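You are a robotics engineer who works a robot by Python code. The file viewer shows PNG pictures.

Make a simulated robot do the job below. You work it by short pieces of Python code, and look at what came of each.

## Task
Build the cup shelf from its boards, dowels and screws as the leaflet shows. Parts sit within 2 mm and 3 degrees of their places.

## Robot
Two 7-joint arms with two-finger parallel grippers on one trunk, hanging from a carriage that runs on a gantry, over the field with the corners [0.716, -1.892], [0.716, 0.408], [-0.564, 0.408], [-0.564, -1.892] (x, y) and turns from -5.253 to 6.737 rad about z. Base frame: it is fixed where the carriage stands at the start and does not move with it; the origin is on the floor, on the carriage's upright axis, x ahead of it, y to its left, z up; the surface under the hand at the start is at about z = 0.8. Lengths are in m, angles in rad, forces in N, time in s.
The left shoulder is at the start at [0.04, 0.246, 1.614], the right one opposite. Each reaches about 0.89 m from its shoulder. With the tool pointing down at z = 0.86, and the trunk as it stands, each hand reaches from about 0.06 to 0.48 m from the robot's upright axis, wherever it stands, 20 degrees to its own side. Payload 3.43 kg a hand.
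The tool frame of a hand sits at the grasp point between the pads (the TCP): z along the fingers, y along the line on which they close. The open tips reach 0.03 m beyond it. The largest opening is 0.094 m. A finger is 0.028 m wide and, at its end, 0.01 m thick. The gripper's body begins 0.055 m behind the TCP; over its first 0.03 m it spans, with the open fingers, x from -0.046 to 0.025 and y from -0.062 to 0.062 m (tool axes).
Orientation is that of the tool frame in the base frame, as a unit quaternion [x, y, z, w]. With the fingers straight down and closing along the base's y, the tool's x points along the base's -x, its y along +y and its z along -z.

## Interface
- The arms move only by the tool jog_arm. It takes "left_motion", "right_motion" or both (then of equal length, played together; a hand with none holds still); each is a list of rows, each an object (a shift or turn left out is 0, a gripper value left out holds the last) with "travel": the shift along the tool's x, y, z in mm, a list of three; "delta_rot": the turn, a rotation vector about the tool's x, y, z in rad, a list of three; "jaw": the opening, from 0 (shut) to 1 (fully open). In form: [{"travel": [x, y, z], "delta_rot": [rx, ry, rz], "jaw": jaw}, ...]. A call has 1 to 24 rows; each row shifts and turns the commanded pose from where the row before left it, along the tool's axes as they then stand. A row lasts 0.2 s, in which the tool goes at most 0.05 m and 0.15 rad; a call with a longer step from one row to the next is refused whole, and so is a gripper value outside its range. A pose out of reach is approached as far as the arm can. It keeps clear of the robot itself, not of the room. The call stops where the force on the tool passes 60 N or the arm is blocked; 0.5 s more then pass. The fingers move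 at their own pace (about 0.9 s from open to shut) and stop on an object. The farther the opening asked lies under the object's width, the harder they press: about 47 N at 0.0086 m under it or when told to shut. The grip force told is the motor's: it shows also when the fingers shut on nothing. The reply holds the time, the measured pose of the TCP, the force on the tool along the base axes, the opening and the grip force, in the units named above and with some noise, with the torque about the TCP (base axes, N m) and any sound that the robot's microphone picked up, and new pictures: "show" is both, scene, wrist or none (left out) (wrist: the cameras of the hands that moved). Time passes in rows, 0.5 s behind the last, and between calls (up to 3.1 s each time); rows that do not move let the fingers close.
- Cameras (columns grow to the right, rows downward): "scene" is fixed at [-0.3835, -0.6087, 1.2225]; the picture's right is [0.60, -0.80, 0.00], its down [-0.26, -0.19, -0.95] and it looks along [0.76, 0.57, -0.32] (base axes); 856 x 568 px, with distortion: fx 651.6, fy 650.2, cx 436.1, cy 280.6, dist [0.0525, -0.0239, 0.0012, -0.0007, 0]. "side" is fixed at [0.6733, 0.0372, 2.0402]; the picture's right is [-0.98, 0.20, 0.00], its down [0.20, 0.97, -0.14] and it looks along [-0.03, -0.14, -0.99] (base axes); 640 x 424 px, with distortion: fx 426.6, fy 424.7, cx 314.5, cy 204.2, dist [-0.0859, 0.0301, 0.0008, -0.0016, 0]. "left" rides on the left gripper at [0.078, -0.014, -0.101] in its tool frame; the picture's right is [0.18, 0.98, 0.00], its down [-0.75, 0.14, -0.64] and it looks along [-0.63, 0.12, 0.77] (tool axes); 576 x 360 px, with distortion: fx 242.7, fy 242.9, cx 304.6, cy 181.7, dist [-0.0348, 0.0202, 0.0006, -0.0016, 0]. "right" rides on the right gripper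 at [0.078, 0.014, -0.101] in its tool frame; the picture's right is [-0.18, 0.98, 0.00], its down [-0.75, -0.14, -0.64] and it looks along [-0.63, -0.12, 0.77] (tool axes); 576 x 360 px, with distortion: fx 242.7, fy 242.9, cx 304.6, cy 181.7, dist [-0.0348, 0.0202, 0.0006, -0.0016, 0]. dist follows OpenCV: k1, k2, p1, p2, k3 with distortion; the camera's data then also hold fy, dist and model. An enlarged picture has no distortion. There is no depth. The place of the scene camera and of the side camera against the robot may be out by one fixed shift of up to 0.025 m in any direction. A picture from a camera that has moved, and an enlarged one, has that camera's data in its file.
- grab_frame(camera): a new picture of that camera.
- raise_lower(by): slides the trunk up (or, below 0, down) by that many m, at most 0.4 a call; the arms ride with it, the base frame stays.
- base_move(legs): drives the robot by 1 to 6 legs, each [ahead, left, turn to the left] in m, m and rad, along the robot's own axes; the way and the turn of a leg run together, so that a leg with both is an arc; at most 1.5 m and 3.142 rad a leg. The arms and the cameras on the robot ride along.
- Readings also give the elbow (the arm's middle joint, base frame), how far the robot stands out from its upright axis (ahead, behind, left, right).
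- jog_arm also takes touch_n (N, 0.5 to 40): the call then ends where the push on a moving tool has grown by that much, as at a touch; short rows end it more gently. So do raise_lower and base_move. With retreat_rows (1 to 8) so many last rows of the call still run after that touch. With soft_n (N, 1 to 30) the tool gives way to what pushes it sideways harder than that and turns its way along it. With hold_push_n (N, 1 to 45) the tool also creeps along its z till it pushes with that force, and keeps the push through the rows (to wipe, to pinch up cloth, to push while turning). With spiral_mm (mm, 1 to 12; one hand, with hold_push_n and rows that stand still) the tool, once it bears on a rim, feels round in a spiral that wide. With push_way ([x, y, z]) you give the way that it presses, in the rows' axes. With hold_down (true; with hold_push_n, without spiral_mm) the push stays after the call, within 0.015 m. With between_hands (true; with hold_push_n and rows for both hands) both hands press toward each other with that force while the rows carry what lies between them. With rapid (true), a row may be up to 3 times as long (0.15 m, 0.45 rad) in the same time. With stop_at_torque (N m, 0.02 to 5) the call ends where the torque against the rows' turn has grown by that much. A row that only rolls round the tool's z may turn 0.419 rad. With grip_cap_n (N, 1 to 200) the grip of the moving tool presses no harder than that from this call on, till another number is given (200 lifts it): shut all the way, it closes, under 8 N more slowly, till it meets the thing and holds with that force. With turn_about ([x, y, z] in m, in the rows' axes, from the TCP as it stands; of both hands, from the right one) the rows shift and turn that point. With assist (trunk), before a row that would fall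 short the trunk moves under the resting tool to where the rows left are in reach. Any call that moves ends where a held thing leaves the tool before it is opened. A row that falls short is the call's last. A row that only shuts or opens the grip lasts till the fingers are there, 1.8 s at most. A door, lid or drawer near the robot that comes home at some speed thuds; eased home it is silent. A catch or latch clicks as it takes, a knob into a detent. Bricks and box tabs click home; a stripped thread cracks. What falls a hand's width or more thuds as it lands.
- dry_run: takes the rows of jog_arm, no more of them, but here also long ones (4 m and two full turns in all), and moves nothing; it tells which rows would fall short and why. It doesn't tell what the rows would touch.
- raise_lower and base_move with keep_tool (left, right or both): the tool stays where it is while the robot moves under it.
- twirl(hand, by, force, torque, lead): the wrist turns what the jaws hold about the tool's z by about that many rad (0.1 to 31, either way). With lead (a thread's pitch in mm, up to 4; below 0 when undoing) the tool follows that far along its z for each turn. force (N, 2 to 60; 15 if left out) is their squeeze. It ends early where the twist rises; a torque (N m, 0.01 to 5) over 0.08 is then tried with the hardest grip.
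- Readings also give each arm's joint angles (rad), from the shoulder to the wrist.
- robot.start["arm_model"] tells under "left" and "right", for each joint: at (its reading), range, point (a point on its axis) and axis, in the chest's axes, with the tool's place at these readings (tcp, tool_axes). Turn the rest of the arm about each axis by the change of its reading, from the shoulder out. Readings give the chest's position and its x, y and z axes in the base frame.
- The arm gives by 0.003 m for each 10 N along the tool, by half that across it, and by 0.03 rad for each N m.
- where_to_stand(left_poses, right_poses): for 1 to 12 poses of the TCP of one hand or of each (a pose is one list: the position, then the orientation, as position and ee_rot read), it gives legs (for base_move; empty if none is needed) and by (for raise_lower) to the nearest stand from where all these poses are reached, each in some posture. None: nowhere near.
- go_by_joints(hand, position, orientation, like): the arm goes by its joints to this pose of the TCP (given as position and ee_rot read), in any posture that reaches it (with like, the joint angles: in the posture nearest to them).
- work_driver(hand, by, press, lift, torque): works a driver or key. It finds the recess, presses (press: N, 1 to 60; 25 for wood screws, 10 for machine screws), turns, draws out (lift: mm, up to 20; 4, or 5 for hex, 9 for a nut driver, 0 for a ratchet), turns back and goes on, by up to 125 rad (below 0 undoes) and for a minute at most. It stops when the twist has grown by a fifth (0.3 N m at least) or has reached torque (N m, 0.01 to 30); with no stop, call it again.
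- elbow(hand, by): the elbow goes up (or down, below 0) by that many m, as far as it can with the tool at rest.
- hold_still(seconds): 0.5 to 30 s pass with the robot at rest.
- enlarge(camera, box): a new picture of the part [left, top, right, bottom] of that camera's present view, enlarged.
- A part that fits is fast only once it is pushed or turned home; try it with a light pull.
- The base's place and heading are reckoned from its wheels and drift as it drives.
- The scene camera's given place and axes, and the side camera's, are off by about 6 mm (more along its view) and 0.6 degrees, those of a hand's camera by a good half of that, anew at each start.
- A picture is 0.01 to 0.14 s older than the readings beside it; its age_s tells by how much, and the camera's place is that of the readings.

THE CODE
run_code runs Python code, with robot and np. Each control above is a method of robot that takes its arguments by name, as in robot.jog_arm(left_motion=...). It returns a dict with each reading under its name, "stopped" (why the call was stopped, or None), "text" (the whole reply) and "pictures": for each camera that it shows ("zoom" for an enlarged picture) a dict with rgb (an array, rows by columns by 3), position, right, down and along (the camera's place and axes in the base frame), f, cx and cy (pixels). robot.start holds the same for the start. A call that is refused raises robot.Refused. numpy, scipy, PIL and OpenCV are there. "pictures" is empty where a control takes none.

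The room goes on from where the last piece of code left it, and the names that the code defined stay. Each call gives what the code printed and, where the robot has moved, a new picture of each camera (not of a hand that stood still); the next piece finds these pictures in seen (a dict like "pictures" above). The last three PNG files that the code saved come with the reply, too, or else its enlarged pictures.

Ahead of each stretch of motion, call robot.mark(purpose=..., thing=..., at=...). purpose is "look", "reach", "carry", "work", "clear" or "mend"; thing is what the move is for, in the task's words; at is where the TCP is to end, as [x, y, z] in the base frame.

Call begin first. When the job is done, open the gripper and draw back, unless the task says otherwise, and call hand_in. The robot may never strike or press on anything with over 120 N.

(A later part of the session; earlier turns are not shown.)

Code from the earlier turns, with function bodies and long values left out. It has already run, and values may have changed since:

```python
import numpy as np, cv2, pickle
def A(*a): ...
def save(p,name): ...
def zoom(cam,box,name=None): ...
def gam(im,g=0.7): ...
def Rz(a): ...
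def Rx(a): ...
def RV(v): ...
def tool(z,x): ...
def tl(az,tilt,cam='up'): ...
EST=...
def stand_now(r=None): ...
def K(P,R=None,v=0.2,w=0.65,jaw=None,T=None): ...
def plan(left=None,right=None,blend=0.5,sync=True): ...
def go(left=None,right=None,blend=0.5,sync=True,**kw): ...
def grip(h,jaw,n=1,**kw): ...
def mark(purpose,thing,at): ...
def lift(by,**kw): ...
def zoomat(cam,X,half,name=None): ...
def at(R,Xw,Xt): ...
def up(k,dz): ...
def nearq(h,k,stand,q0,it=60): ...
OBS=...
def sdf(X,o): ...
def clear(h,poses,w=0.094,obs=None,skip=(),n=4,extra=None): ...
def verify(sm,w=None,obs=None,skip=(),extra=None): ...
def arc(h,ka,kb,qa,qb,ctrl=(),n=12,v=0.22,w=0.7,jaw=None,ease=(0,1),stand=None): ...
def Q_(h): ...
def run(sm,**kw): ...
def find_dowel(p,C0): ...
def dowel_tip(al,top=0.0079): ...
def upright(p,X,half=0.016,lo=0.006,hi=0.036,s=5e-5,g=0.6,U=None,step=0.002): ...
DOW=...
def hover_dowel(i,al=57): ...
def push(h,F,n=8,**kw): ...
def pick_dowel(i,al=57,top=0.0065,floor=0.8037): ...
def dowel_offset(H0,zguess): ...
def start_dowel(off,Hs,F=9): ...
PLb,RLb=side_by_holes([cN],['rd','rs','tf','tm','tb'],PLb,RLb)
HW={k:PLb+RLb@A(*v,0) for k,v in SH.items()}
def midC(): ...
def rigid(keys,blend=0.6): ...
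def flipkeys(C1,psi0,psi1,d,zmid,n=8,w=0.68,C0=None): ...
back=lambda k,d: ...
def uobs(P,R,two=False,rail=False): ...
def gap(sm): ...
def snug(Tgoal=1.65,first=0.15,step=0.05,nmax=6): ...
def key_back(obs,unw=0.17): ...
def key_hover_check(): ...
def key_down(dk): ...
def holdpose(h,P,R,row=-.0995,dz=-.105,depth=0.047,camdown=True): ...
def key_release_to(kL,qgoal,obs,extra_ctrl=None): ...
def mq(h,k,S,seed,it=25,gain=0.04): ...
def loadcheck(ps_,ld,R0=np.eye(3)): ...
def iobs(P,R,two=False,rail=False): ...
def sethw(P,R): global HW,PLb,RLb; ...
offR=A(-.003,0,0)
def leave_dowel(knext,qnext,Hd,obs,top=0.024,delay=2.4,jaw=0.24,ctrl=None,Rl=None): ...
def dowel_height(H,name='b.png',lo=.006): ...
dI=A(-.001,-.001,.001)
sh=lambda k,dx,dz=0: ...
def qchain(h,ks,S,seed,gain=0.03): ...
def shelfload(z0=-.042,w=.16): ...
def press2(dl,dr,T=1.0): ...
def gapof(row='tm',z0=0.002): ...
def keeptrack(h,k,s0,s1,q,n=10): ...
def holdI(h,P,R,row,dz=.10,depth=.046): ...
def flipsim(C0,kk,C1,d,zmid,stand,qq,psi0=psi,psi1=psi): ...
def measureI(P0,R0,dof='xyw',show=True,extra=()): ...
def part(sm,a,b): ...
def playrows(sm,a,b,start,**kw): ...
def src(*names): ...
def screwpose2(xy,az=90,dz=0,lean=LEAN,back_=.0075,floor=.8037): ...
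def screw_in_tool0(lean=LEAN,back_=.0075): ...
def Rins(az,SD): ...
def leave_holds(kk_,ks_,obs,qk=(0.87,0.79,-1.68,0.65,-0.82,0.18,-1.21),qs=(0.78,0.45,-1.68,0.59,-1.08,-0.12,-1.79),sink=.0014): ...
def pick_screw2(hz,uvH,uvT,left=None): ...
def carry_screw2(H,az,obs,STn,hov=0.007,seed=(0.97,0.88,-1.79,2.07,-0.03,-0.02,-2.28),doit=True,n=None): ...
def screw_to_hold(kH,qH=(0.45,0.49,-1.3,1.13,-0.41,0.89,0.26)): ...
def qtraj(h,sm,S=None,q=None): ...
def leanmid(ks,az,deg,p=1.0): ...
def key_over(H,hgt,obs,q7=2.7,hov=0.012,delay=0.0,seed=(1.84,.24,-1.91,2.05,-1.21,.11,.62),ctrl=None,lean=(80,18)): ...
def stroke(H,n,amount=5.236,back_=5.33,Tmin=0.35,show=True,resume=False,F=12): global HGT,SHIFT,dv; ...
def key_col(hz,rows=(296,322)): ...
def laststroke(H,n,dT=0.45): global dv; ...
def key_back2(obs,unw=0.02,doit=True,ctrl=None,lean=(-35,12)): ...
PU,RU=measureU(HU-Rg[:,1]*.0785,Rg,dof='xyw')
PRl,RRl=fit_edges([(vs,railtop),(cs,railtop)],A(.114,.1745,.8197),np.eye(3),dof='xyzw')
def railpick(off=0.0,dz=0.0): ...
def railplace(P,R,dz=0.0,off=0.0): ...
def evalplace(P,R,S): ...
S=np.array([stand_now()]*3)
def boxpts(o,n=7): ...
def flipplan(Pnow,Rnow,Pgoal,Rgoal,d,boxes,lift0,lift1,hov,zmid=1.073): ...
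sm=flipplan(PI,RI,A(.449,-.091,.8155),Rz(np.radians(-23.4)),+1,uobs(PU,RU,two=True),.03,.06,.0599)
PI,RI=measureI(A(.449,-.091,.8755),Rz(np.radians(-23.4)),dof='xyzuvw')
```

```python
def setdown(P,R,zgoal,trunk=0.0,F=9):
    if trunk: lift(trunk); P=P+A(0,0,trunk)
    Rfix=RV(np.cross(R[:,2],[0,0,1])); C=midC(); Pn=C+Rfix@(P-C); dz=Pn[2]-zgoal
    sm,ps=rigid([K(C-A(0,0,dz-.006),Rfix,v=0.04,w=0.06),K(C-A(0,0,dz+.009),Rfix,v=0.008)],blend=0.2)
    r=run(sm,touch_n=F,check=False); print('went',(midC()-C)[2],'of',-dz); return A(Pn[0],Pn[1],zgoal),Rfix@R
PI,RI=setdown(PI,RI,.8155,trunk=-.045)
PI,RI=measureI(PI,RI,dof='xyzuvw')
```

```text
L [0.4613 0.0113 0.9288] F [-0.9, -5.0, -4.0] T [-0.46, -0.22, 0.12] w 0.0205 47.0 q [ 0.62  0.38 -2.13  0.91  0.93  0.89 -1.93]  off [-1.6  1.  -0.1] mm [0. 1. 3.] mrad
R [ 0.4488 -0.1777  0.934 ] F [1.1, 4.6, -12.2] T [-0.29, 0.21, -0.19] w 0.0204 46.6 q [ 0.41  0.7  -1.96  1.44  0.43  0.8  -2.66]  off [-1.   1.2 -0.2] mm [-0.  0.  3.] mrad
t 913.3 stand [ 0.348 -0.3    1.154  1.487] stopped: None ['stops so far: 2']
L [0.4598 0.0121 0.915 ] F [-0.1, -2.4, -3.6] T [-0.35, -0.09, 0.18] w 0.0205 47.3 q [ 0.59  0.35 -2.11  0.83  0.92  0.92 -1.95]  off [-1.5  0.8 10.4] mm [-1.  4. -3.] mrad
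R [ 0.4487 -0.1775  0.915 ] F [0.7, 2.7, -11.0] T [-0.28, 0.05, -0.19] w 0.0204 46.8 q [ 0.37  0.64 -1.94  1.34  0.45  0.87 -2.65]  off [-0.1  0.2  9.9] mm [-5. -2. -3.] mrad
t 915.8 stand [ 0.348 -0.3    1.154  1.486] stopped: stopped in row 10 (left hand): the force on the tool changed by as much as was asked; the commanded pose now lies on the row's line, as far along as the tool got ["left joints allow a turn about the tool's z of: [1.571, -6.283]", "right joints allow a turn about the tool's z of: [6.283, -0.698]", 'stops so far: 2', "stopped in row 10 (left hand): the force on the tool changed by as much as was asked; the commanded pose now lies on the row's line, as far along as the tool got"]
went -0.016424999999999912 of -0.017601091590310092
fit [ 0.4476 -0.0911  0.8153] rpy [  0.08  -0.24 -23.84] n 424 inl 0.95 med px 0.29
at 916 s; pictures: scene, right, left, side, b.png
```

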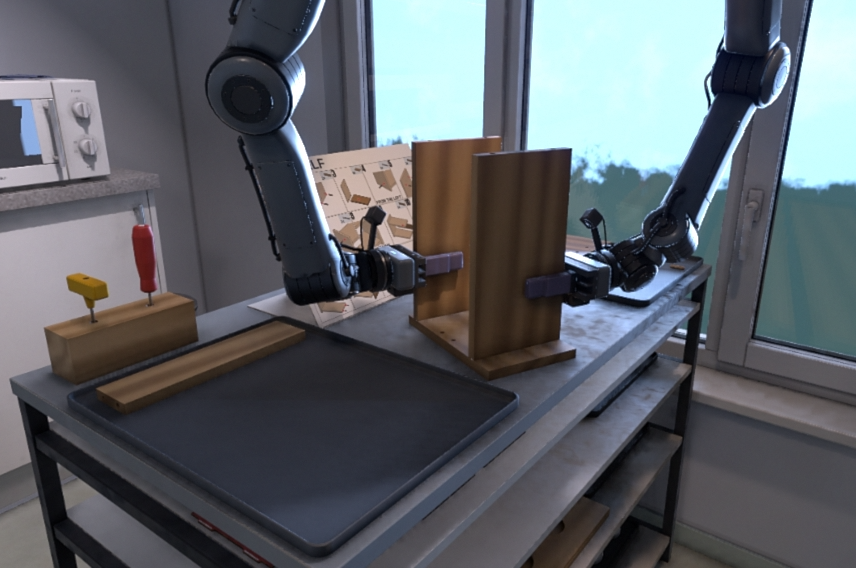

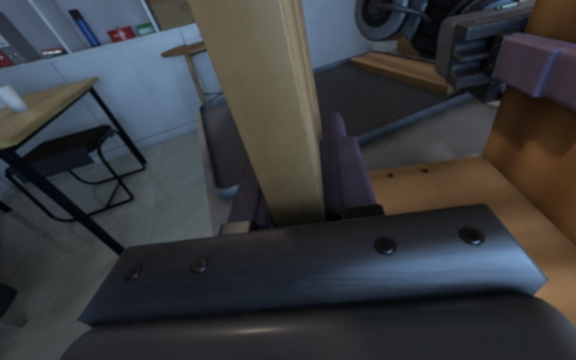

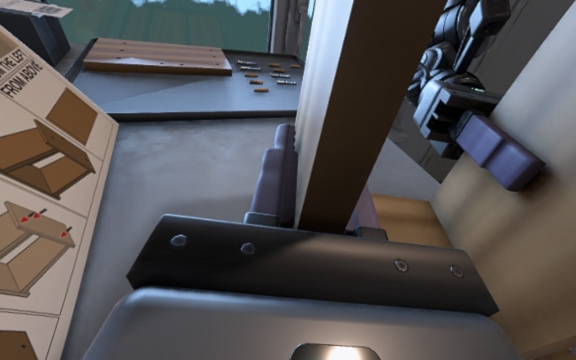

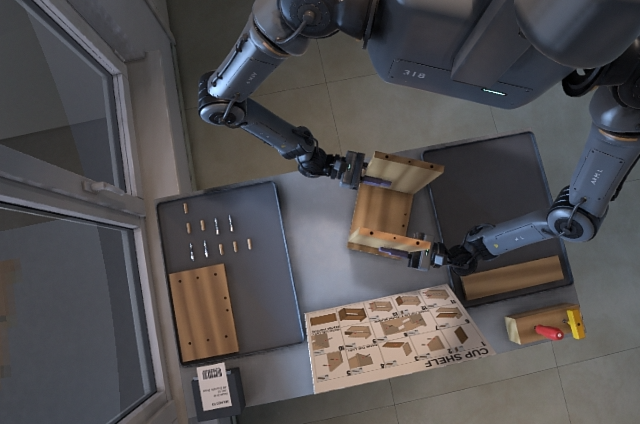

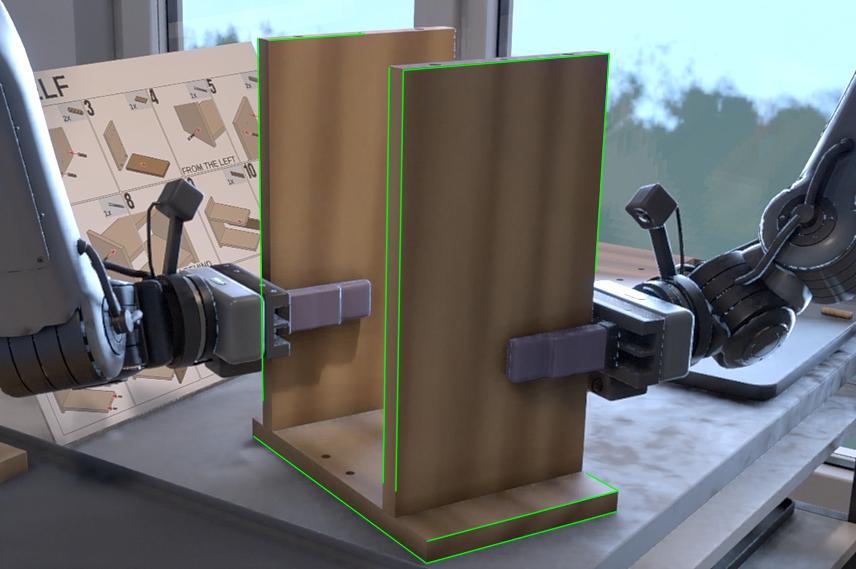

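```python
sethw(PI,RI); obs={**OBS,**iobs(PLb,RLb,two=True)}
HOLDIL=(RLb.T@(EST['left'][0]-PLb),RLb.T@EST['left'][1]); HOLDIR=(RLb.T@(EST['right'][0]-PLb),RLb.T@EST['right'][1]); print(HOLDIL[0],HOLDIR[0])
Hd=HW['rd']
def rdpress(P,R,back_=0.0,dz=0.0,ln=8,ly=5):
    Rl=RV(R[:,0]*np.radians(ly))@RV(R[:,1]*np.radians(-ln))@tool(A(0,0,-1.),R[:,0]); return at(Rl,P+R@A(-.068-back_,.028,.019+dz),A(0,0,.03))
k=rdpress(PLb,RLb); print(RLb.T@k[1][:,2],clear('left',[k,k],.004,obs))
kW=rdpress(PLb,RLb,.17,.04,ln=25,ly=0)
kL0,kR0=up(EST['left'],-.0008),up(EST['right'],-.002)
kb=back(kL0,.09); qb=nearq('left',kb,stand_now(),Q_('left'))[0]; qw=nearq('left',kW,stand_now(),(0.62,0.51,-1.74,1.51,-0.55,-0.54,-2.51))[0]
kl=[K(kL0,T=0.4),K(None,None,T=0.6,jaw=0.42),K(kb,v=0.13)]+arc('left',kb,kW,qb,qw,ctrl=[kb[0]+RLb@A(-.05,-.01,.02)],w=0.6,jaw=0.0)
kD=hover_dowel(7); kb=back(kR0,.09); qb=nearq('right',kb,stand_now(),Q_('right'))[0]; qd=nearq('right',kD,stand_now(),(0.21,0.87,-1.46,1.1,0.6,0.2,-2.01))[0]
kr=[K(kR0,T=0.4),K(None,None,T=0.6,jaw=0.42),K(kb,v=0.13)]+arc('right',kb,up(kD,.02),qb,qd,ctrl=[kb[0]+A(.08,-.03,.02),kD[0]+A(-.06,-.02,.08)],w=0.7,jaw=0.24)+[K(kD,v=0.08)]
sm=plan(left=kl,right=kr,sync=False); verify(sm,w={'left':.04,'right':.04},obs=obs); print(clear('left',sm['left'][0][9:],.04,obs),clear('right',sm['right'][0][9:],.03,obs),gap(sm))
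```

```text
[-0.0306  0.0994  0.1   ] [ 0.0359 -0.0785  0.1   ]
[ 0.1392  0.0863 -0.9865] [(0.0151, 'body', 'shelfB', 0), (0.0161, 'tips', 'sideL', 0), (0.0222, 'wrist', 'shelfT', 0), (0.0257, 'wrist', 'shelfB', 0)]
left 22 rows; margin 0.09 at 14 q end [ 1.14  0.97 -2.35  1.84 -0.2  -0.13 -2.55] elbow z min 1.21
     [(0.0054, 'body', 'shelfB', 0), (0.0117, 'fingers', 'shelfB', 6), (0.0117, 'tips', 'shelfB', 8), (0.0344, 'wrist', 'tray1', 4)]
right 22 rows; margin 0.35 at 0 q end [ 0.23  0.95 -1.48  1.24  0.6   0.14 -2.02] elbow z min 1.21
     [(0.0106, 'body', 'shelfT', 0), (0.0116, 'tips', 'shelfT', 8), (0.0119, 'fingers', 'shelfT', 0), (0.0262, 'tips', 'table', 21)]
[(0.0121, 'tips', 'shelfB', 0), (0.0349, 'fingers', 'shelfB', 0), (0.0412, 'wrist', 'tray1', 0), (0.0457, 'wrist', 'rail', 0)] [(0.017, 'tips', 'shelfT', 0), (0.0262, 'tips', 'table', 12), (0.0425, 'fingers', 'table', 12), (0.0448, 'body', 'table', 12)] (0.128, 1)
at 916 s; pictures: none, as the robot has not moved
```

```python
mark('reach','dowel',kD[0]-A(0,0,.022)); r=run(sm)
PI,RI=measureI(PLb,RLb); sethw(PI,RI); obs={**OBS,**iobs(PLb,RLb,two=True)}
hz=zoomat('right',A(*DOW[7],.8077)+offR,0.05); C,d,im=find_dowel(hz,A(*DOW[7],.8077)+offR); save(im,'a.png'); print(C,d)
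```

```text
L [0.2307 0.0384 0.9016] F [-0.5, 0.1, -0.1] T [-0.01, -0.01, 0.0] w 0.0001 33.6 q [ 1.04  1.01 -2.21  1.84 -0.27 -0.16 -2.59]  off [1.1 2.6 0.4] mm [17.  7.  5.] mrad
R [ 0.8443 -0.099   0.8567] F [0.4, 0.4, 0.1] T [0.0, -0.01, 0.01] w 0.0225 0.1 q [ 0.22  0.95 -1.48  1.24  0.61  0.15 -2.03]  off [0.3 1.5 2.9] mm [15. -8.  2.] mrad
t 921.3 stand [ 0.347 -0.3    1.154  1.487] stopped: None ["left joints allow a turn about the tool's z of: [0.524, -5.76]", "right joints allow a turn about the tool's z of: [6.283, -1.396]", 'stops so far: 2']
fit [ 0.448  -0.0916  0.815 ] rpy [  0.     0.   -24.11] n 429 inl 0.87 med px 0.3
dowel [ 0.8432 -0.0752  0.8077] yaw 0.5 l,r [0.0299 0.0043] med px 0.26
[ 0.8432 -0.0752  0.8077] [0.0082 1.     0.    ]
at 921 s; pictures: scene, right, left, side, b.png, a.png
```

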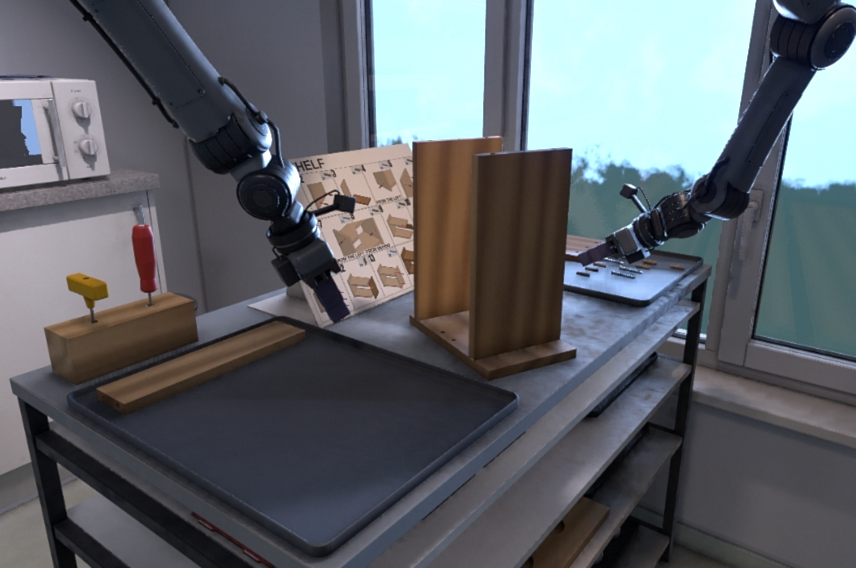

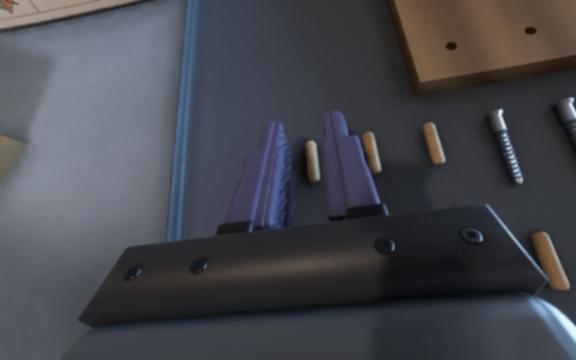

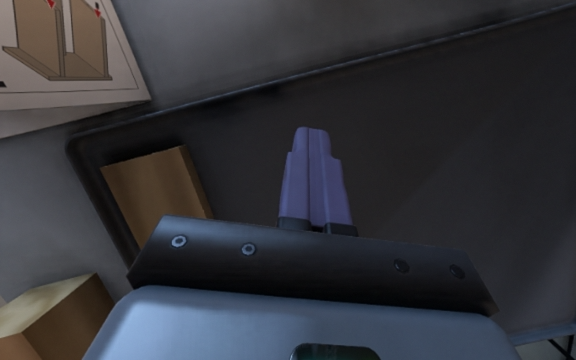

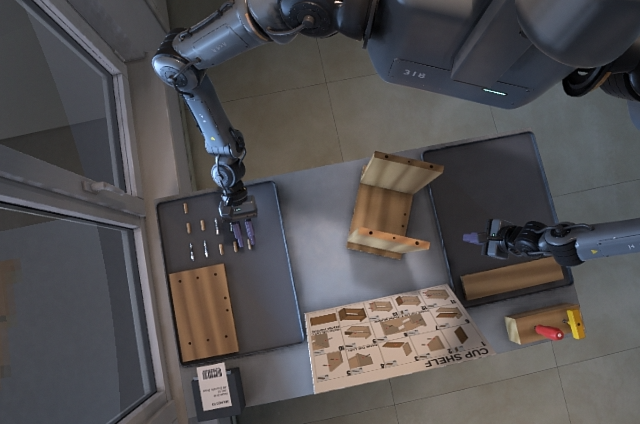

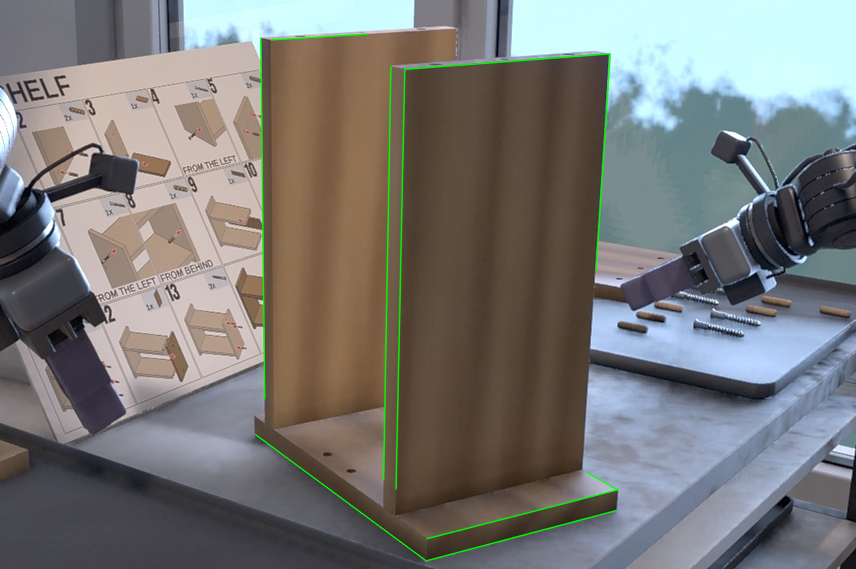

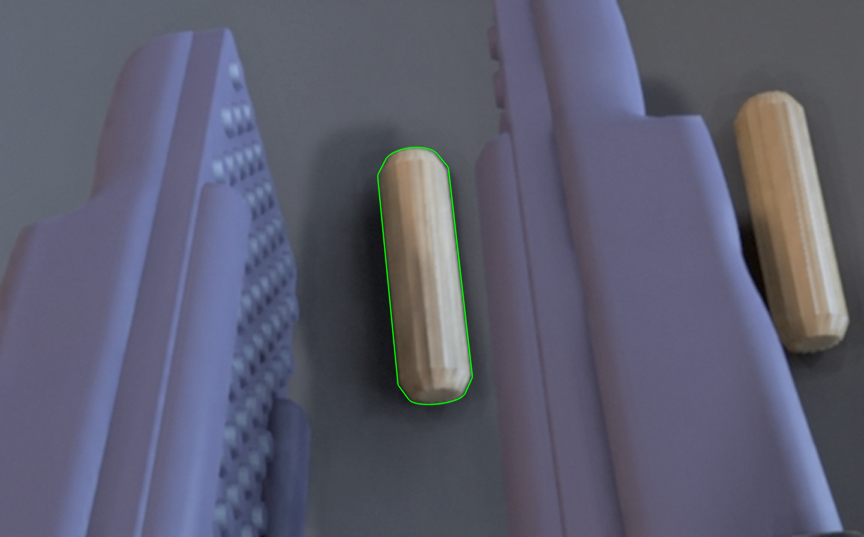

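```python
pick_dowel(7)
TIP,DD=dowel_tip(57,.0075)
def armclear(h,sm,obs,names,r=.045,q=None,S=None,zw=-.175):
    M,Q,E=qtraj(h,sm,S,q); best=(9,)
    for i,(k,e) in enumerate(zip(sm[h][0],E)):
        pts=np.linspace(k[0]+k[1][:,2]*zw,e,14)
        for nm in names:
            d=float(sdf(pts,obs[nm]).min())-r
            if d<best[0]: best=(round(d,3),nm,i)
    return best
yaw=np.degrees(np.arctan2(RLb[1,0],RLb[0,0])); Hd=HW['rd']
Ri=tl(yaw+180-8,33,'under'); kh=at(Ri,Hd+dI+A(0,0,.009),TIP); qi=nearq('right',kh,stand_now(),(0.33,0.37,-1.44,1.32,-0.34,-0.37,0.34))[0]
ko=at(Ri,PLb+RLb@A(.12,.008,.05),TIP); qo=nearq('right',ko,stand_now(),qi)[0]; P0=EST['right'][0]
ks=[K(P0+A(0,0,.03),None,v=0.1)]+arc('right',up(EST['right'],.03),ko,Q_('right'),qo,ctrl=[P0+A(-.03,0,.12),ko[0]+RLb@A(.09,0,.04)],w=0.74)+[K(at(Ri,PLb+RLb@A(-.045,.025,.03),TIP),v=0.16),K(kh,v=0.07)]
sm=plan(right=ks); verify(sm,obs=obs,w={'right':.008}); print(gap(sm),armclear('right',sm,obs,('shelfB','shelfT')),clear('right',sm['right'][0][5:],.008,{k:obs[k] for k in ('shelfB','shelfT','leaflet')}))
```

```text
dowel [ 0.8432 -0.0752  0.8077] yaw 0.5 l,r [0.0299 0.0043] med px 0.26
L [0.2308 0.0383 0.9016] F [-0.1, -1.0, -0.3] T [-0.01, -0.03, -0.02] w 0.0001 33.6 q [ 1.04  1.01 -2.21  1.84 -0.27 -0.16 -2.59]  off [ 0.1 -0.2 -0.1] mm [-0. -2.  0.] mrad
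R [ 0.8423 -0.1001  0.8321] F [-0.8, 0.6, 0.4] T [0.02, 0.02, 0.02] w 0.0225 0.0 q [ 0.21  0.88 -1.47  1.12  0.6   0.18 -2.  ]  off [-1.3 -0.   6.3] mm [-2.  0.  2.] mrad
t 923.8 stand [ 0.347 -0.3    1.154  1.487] stopped: stopped in row 9 (right hand): the force on the tool changed by as much as was asked; the commanded pose now lies on the row's line, as far along as the tool got ["right joints allow a turn about the tool's z of: [6.283, -1.396]", 'stops so far: 2', "stopped in row 9 (right hand): the force on the tool changed by as much as was asked; the commanded pose now lies on the row's line, as far along as the tool got"]
corner A [ 0.8424 -0.0826  0.804 ] aim [ 0.8438 -0.0825  0.8037]
L [0.2308 0.0382 0.9016] F [0.5, -1.0, -0.1] T [-0.01, -0.05, 0.02] w 0.0001 33.5 q [ 1.04  1.01 -2.21  1.84 -0.27 -0.16 -2.59]  off [ 0.1 -0.1  0. ] mm [-0. -1.  0.] mrad
R [ 0.8424 -0.1001  0.8322] F [-0.2, -0.5, 0.7] T [0.0, -0.03, 0.01] w 0.0059 47.2 q [ 0.21  0.88 -1.47  1.12  0.6   0.18 -2.  ]  off [0.1 0.  0.1] mm [0. 0. 0.] mrad
t 924.5 stand [ 0.347 -0.3    1.154  1.487] stopped: None ["right joints allow a turn about the tool's z of: [6.283, -1.396]", 'stops so far: 2']
right 29 rows; margin 0.56 at 16 q end [ 0.28  0.45 -1.32  1.57 -0.43 -0.53  0.37] elbow z min 1.18
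     [(0.0094, 'tips', 'table', 0), (0.014, 'body', 'shelfB', 28), (0.0164, 'wrist', 'shelfT', 25), (0.0173, 'tips', 'sideL', 28)]
(0.153, 28) (0.022, 'shelfT', 28) [(0.014, 'body', 'shelfB', 23), (0.0164, 'wrist', 'shelfT', 20), (0.0212, 'wrist', 'shelfB', 23), (0.0229, 'body', 'shelfT', 18)]
at 925 s; pictures: scene, right, side, a.png
```

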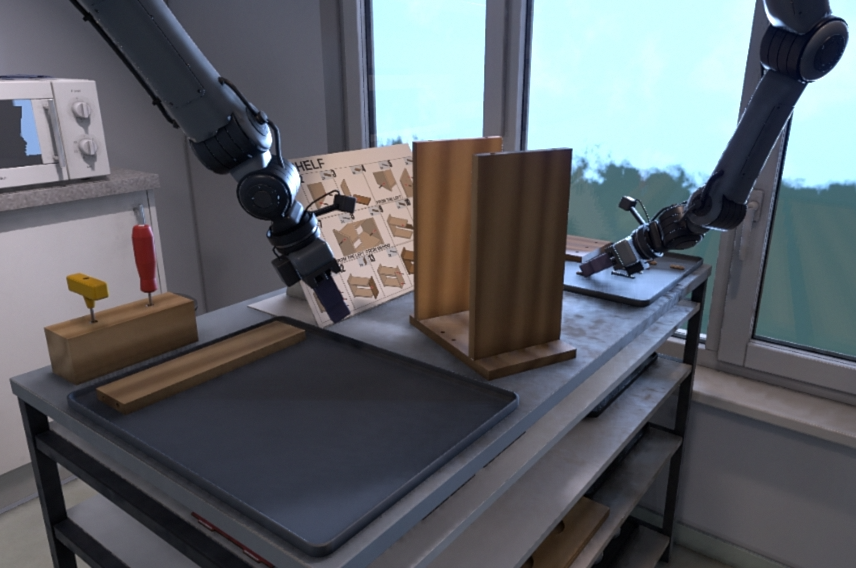

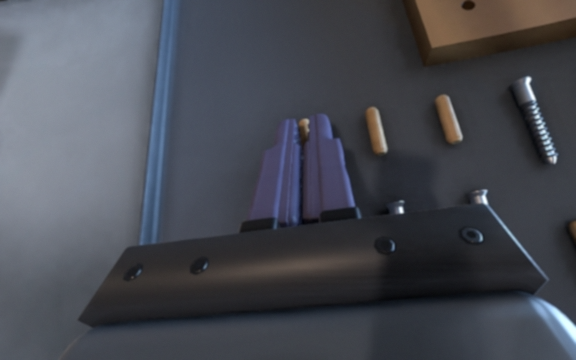

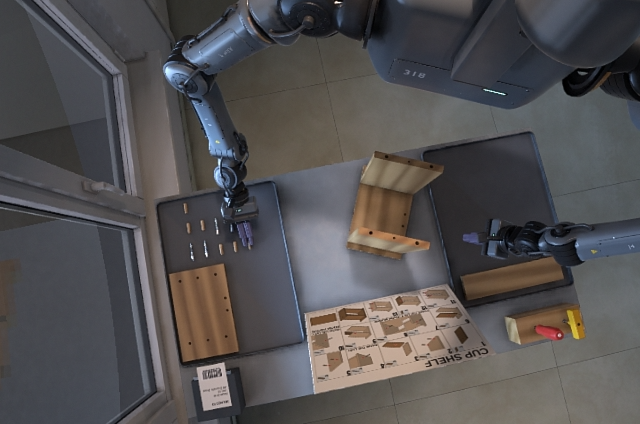

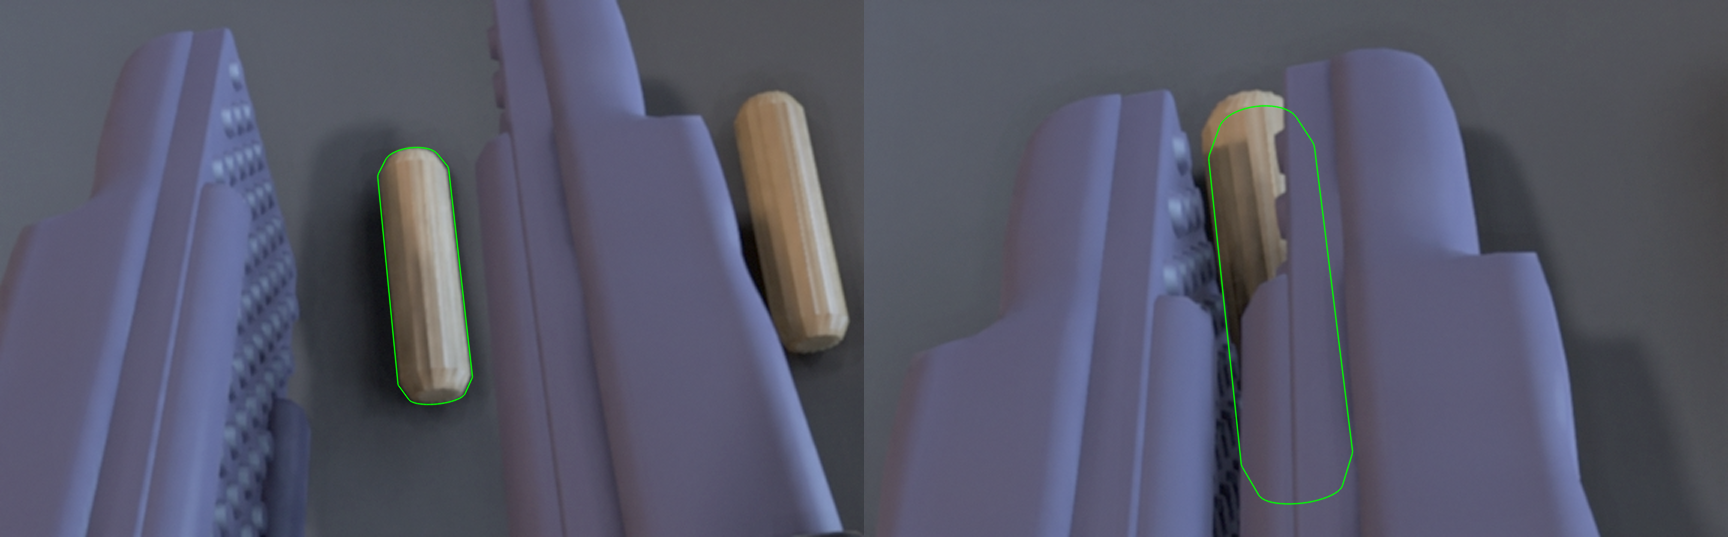

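```python
TIP,DD=dowel_tip(57,.0066); kh=at(Ri,Hd+dI+A(0,0,.009),TIP); ko=at(Ri,PLb+RLb@A(.02,.016,.045),TIP)
ko0=at(Ri,PLb+RLb@A(.12,.008,.05),TIP)
ks=[K(P0+A(0,0,.03),None,v=0.1)]+arc('right',up(EST['right'],.03),ko0,Q_('right'),qo,ctrl=[P0+A(-.03,0,.12),ko0[0]+RLb@A(.09,0,.04)],w=0.74)+[K(ko,v=0.16)]
sm=plan(right=ks); print(clear('right',sm['right'][0][5:],.008,{k:obs[k] for k in ('shelfB','shelfT','leaflet')}))
mark('carry','dowel',kh[0]-A(0,0,.015)); r=run(sm)
sz=zoomat('side',PLb+RLb@A(.1,0,.15),0.25); save(gam(sz['rgb']),'a.png')
```

```text
[(0.0213, 'body', 'shelfT', 18), (0.0246, 'body', 'shelfB', 18), (0.0376, 'wrist', 'shelfT', 18), (0.0519, 'wrist', 'shelfB', 18)]
L [0.2308 0.0383 0.9016] F [0.1, 0.2, -0.1] T [-0.03, 0.0, 0.03] w 0.0001 33.6 q [ 1.04  1.01 -2.21  1.84 -0.26 -0.16 -2.59]  off [-0.1  0.1  0. ] mm [-0. -0.  0.] mrad
R [ 0.4941 -0.098   0.9008] F [1.0, -0.2, 0.7] T [-0.02, -0.01, 0.03] w 0.0059 47.1 q [ 0.24  0.72 -1.26  1.82 -0.48 -0.49  0.4 ]  off [ 1.8 -0.1 -0.3] mm [-1. -4.  3.] mrad
t 929.7 stand [ 0.348 -0.3    1.154  1.487] stopped: None ["right joints allow a turn about the tool's z of: [3.491, -4.014]", 'stops so far: 2']
at 930 s; pictures: scene, right, side, a.png
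```

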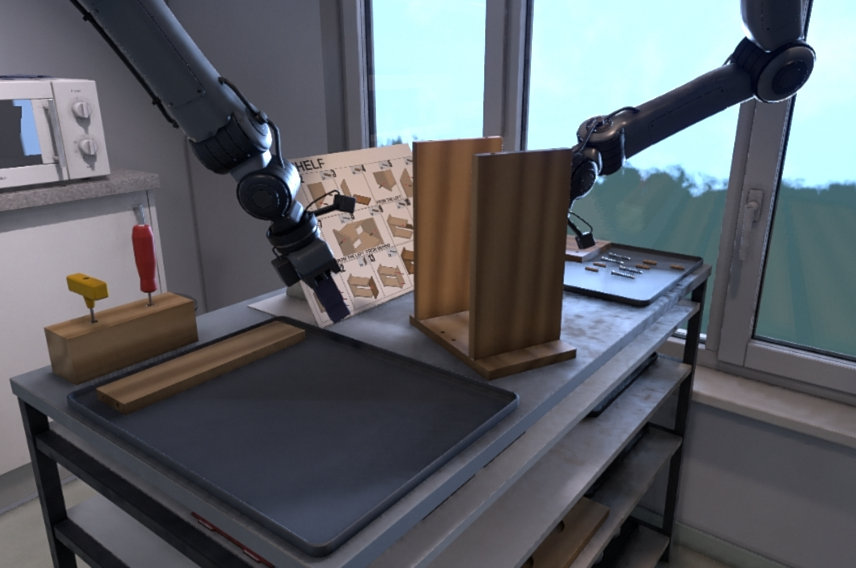

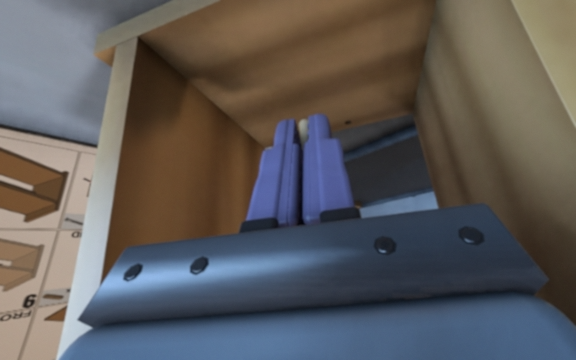

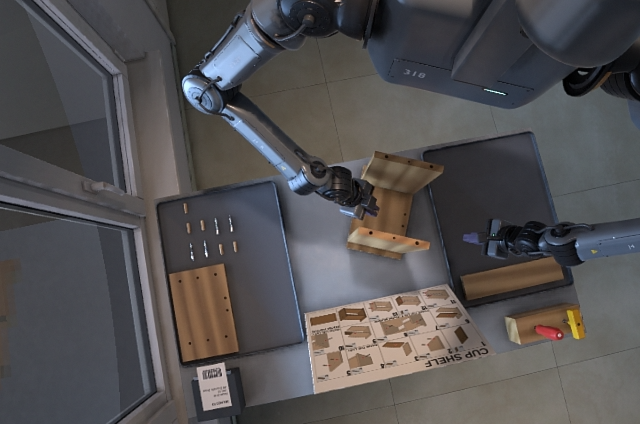

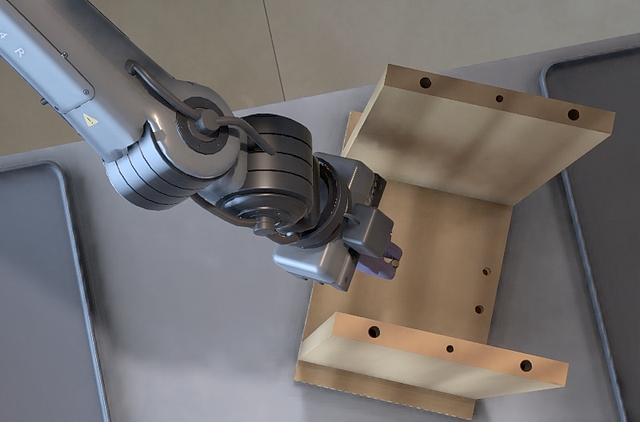

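```python
r=go(right=[K(at(Ri,PLb+RLb@A(-.05,.026,.028),TIP),v=0.12),K(kh,v=0.06)],check=False)
off,Hs=dowel_offset(Hd,0.009); print(Hs-Hd)
cN=zoomat('scene',Hs+A(0,0,.02),0.05); im,U=upright(cN,Hs,hi=.04,s=7e-5); save(im,'a.png')
h3=zoom('right',[245,70,373,150]); save(gam(h3['rgb']),'b.png')
```

```text
L [0.2308 0.0382 0.9015] F [-0.4, 0.4, 0.0] T [-0.02, 0.0, -0.01] w 0.0001 34.2 q [ 1.04  1.01 -2.21  1.84 -0.27 -0.16 -2.59]  off [ 0.1 -0.1 -0.1] mm [-0. -0.  0.] mrad
R [ 0.4163 -0.0516  0.8663] F [0.7, -0.5, -0.8] T [0.01, 0.0, -0.01] w 0.0059 47.4 q [ 0.28  0.45 -1.32  1.57 -0.44 -0.54  0.37]  off [-1.   0.9  0.8] mm [-1. -3.  5.] mrad
t 931.7 stand [ 0.348 -0.3    1.154  1.486] stopped: None ["right joints allow a turn about the tool's z of: [3.316, -4.189]", 'stops so far: 2']
scene lateral 0.95 width 8.0 v.U -0.8 tip-hole mm [-0.4607 -1.5213  9.4633]
[0.0005 0.0006 0.    ]
at 932 s; pictures: scene, right, side, a.png, b.png
```

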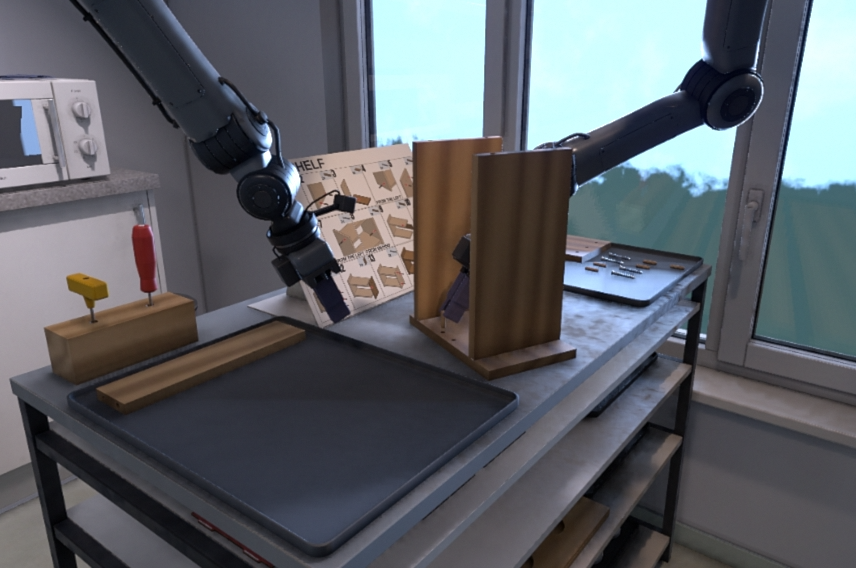

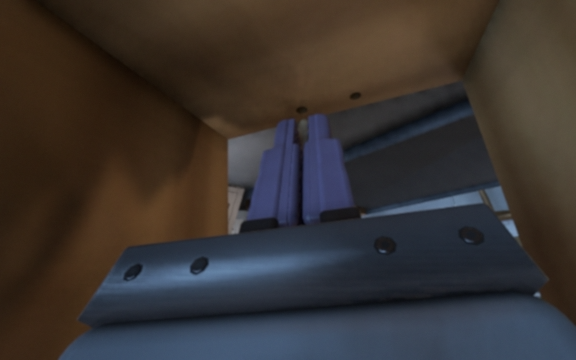

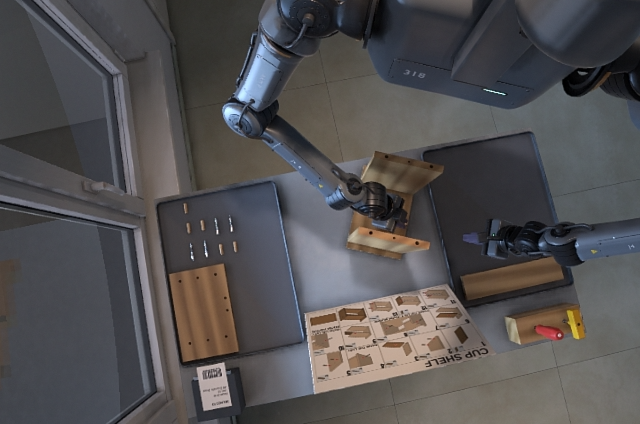

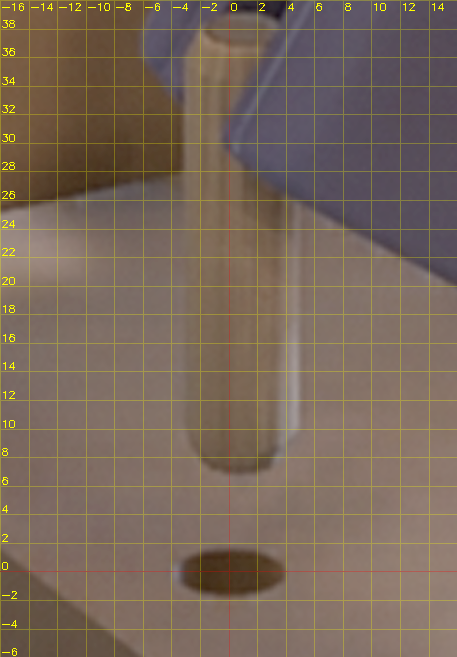

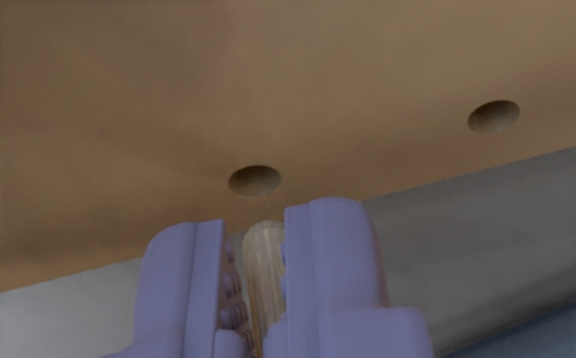

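```python
start_dowel(off,Hs)
```

```text
L [0.2308 0.0382 0.9016] F [-0.2, 0.7, -0.1] T [0.03, 0.01, -0.01] w 0.0001 34.0 q [ 1.04  1.01 -2.21  1.84 -0.27 -0.16 -2.59]  off [-0.  -0.   0.1] mm [-0. -0.  0.] mrad
R [ 0.4187 -0.0521  0.8515] F [-0.1, -0.4, 0.0] T [-0.01, 0.0, -0.01] w 0.0059 46.6 q [ 0.28  0.44 -1.32  1.51 -0.42 -0.49  0.34]  off [ 1.9 -2.   6.1] mm [2. 7. 0.] mrad
t 934.6 stand [ 0.348 -0.3    1.154  1.486] stopped: stopped in row 12 (right hand): the force on the tool changed by as much as was asked; the commanded pose now lies on the row's line, as far along as the tool got ["right joints allow a turn about the tool's z of: [3.316, -4.189]", 'stops so far: 2', "stopped in row 12 (right hand): the force on the tool changed by as much as was asked; the commanded pose now lies on the row's line, as far along as the tool got"]
depth by reading mm 5.4
at 935 s; pictures: scene, right, side, a.png
```

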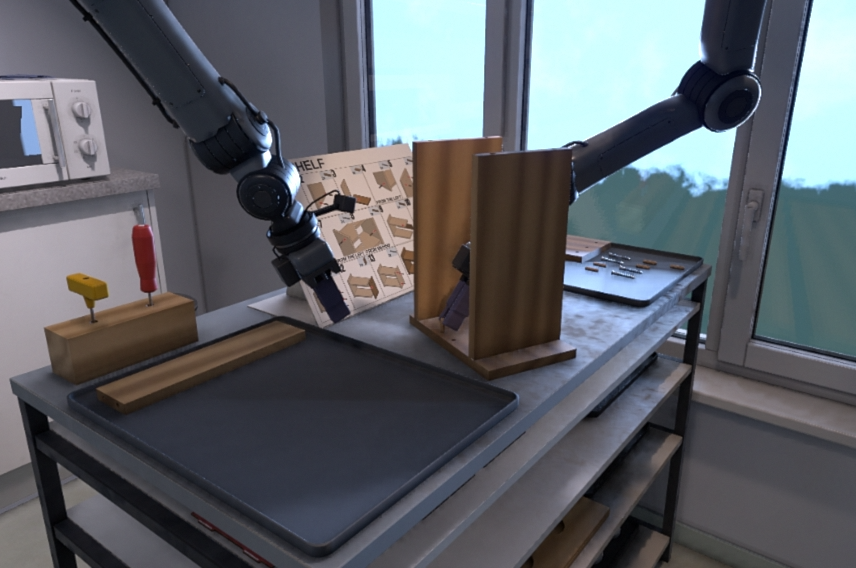

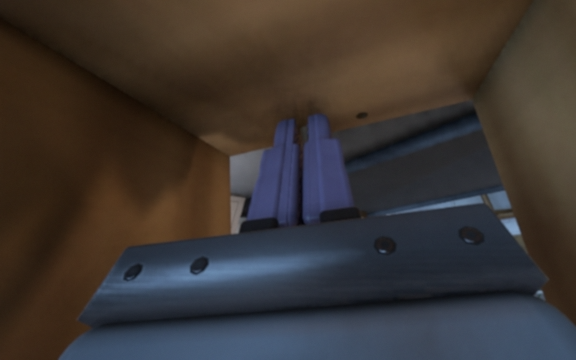

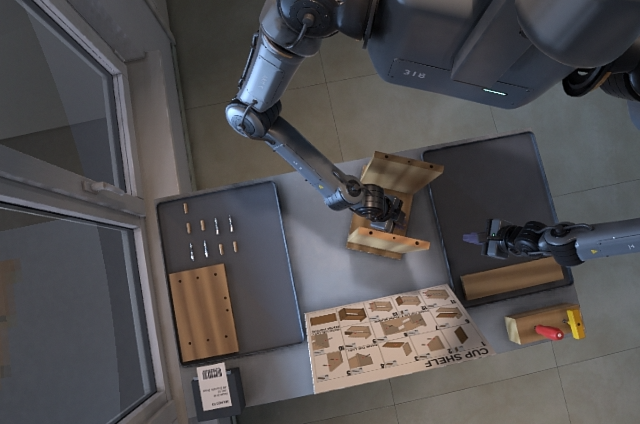

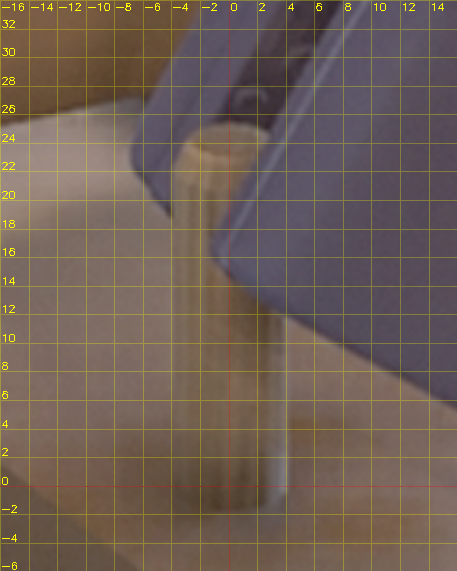

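```python
k0=EST['right']; k1=(k0[0]+A(0,0,.03)-k0[1][:,2]*.012,k0[1]); ko=at(Ri,PLb+RLb@A(.11,.008,.11),TIP)
Rw=tl(yaw+180-5,50,'up'); kRW=(Hd+A(0,0,.03)-Rw[:,2]*.27,Rw); qo=nearq('right',ko,stand_now(),Q_('right'))[0]; qs=qo.copy(); qs[6]-=3.0; qw=nearq('right',kRW,stand_now(),qs)[0]; print(qo,qw)
kr=[K(None,None,T=0.6,jaw=0.24),K(k1,v=0.08),K(ko,v=0.17)]+arc('right',ko,kRW,qo,qw,ctrl=[ko[0]+RLb@A(.05,0,.03)],w=0.74,jaw=0.0)
kp=rdpress(PLb,RLb,0,.0115); km=rdpress(PLb,RLb,.06,.04,ln=14,ly=4)
kl=[K(None,None,T=1.8),K(km,v=0.13),K(up(kp,.012),v=0.09),K(kp,v=0.04)]
sm=plan(left=kl,right=kr,sync=False); verify(sm,obs=obs,w={'left':.002,'right':.024}); print(gap(sm),armclear('right',sm,obs,('shelfB','shelfT')),armclear('left',sm,obs,('shelfB','shelfT')))
```

```text
[ 0.0562  1.0001 -0.9672  2.0792 -0.6363 -0.4225  0.4444] [ 0.157   1.1793 -1.0917  2.1172 -0.4526 -0.0101 -2.7207]
left 36 rows; margin 0.36 at 1 q end [ 0.93  0.42 -2.07  1.73 -0.66 -0.7  -2.08] elbow z min 1.28
     [(0.0149, 'body', 'shelfB', 17), (0.0222, 'wrist', 'shelfT', 20), (0.0256, 'wrist', 'shelfB', 19), (0.0277, 'tips', 'sideL', 21)]
right 36 rows; margin 0.33 at 35 q end [ 0.42  1.21 -1.41  2.12 -0.33  0.   -2.68] elbow z min 1.18
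     [(0.0037, 'tips', 'sideL', 0), (0.0131, 'body', 'shelfB', 0), (0.0171, 'wrist', 'shelfT', 6), (0.0192, 'tips', 'table', 0)]
(0.086, 35) (0.023, 'shelfT', 0) (0.037, 'shelfT', 20)
at 935 s; pictures: none, as the robot has not moved
```

```python
mark('reach','dowel',kp[0]); r=run(sm)
cN=zoomat('scene',Hs+A(0,0,.02),0.05); im,U=upright(cN,Hs,half=.024,hi=.045,s=1e-4); save(im,'a.png')
h3=zoomat('right',Hs+A(0,0,.02),0.05); save(gam(h3['rgb']),'b.png')
```

```text
L [ 0.3932 -0.0383  0.8752] F [0.1, 0.8, 0.3] T [0.0, 0.0, 0.01] w 0.0001 33.9 q [ 0.92  0.42 -2.05  1.72 -0.66 -0.7  -2.09]  off [1.3 1.3 0.2] mm [-3. -1.  4.] mrad
R [ 0.5751 -0.1377  1.0208] F [-0.4, -0.5, 0.7] T [0.0, 0.02, 0.01] w 0.0 34.8 q [ 0.4   1.2  -1.38  2.13 -0.35 -0.01 -2.68]  off [-3.   1.2  2.2] mm [-1. -9. -1.] mrad
t 943.2 stand [ 0.348 -0.3    1.154  1.486] stopped: None ["left joints allow a turn about the tool's z of: [1.222, -6.283]", "right joints allow a turn about the tool's z of: [5.76, -0.349]", 'stops so far: 2']
at 943 s; pictures: scene, right, left, side, a.png, b.png
```

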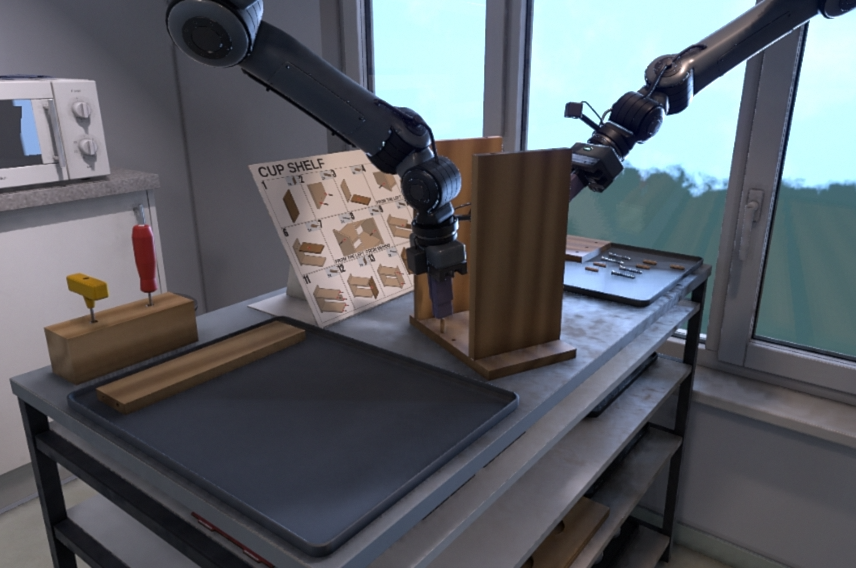

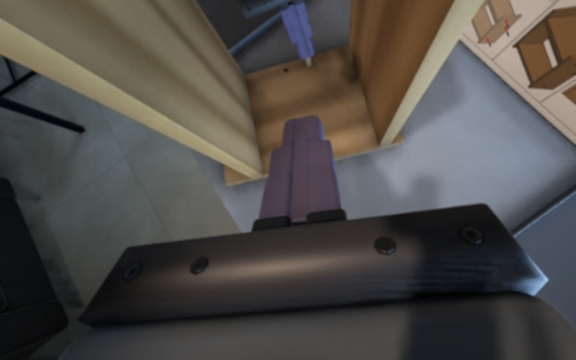

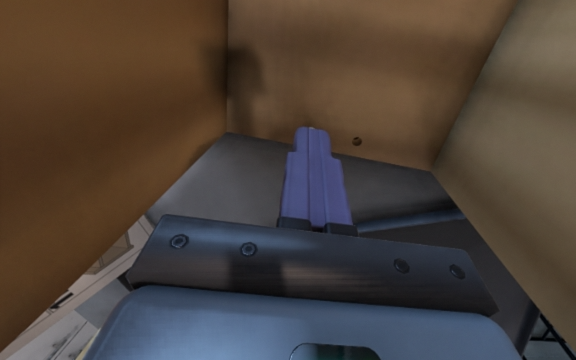

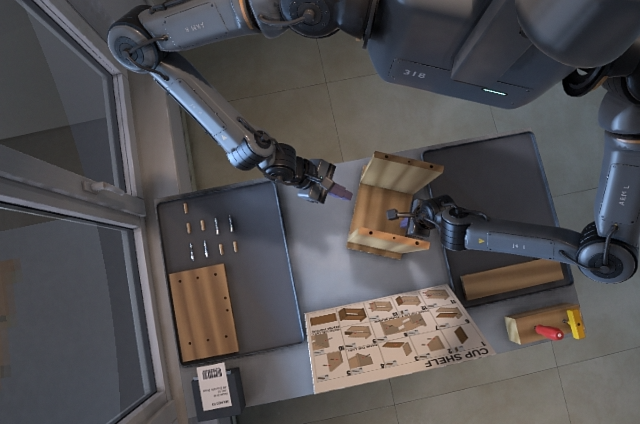

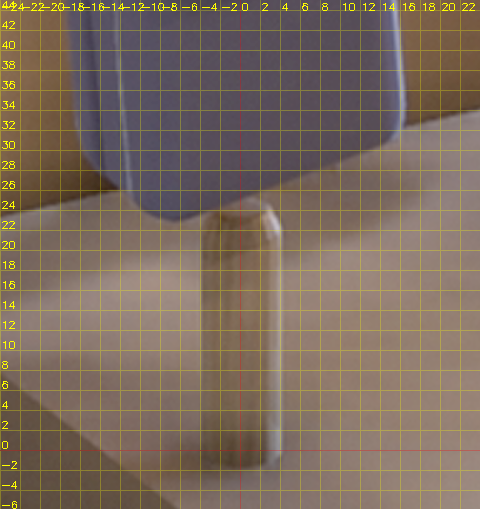

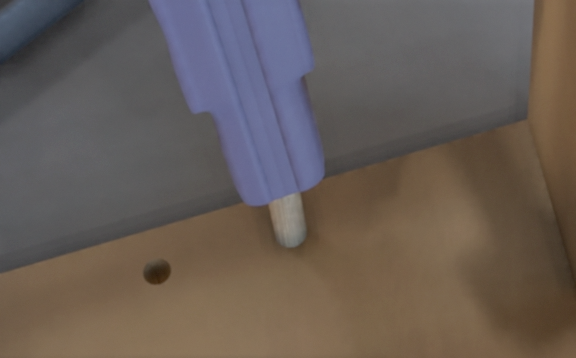

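```python
mark('work','dowel',EST['left'][0]-A(0,0,.011))
r=push('left',32,9,push_way=[float(x) for x in EST['left'][1].T@A(0,0,-1.)])
cN=zoomat('scene',Hs+A(0,0,.02),0.05); im,U=upright(cN,Hs,half=.024,hi=.045,s=1e-4); save(im,'a.png')
```

```text
L [ 0.3924 -0.0375  0.865 ] F [-4.2, -1.2, 32.4] T [-0.03, 0.07, 0.04] w 0.0001 33.5 q [ 0.91  0.41 -2.06  1.69 -0.62 -0.69 -2.12] 
R [ 0.5751 -0.1366  1.0182] F [-0.7, -0.4, 0.0] T [-0.01, 0.0, 0.02] w 0.0 34.9 q [ 0.4   1.2  -1.38  2.12 -0.35 -0.01 -2.68] 
t 945.1 stand [ 0.346 -0.3    1.154  1.488] stopped: None ["left joints allow a turn about the tool's z of: [1.222, -6.283]", 'stops so far: 2']
at 945 s; pictures: scene, left, side, a.png
```

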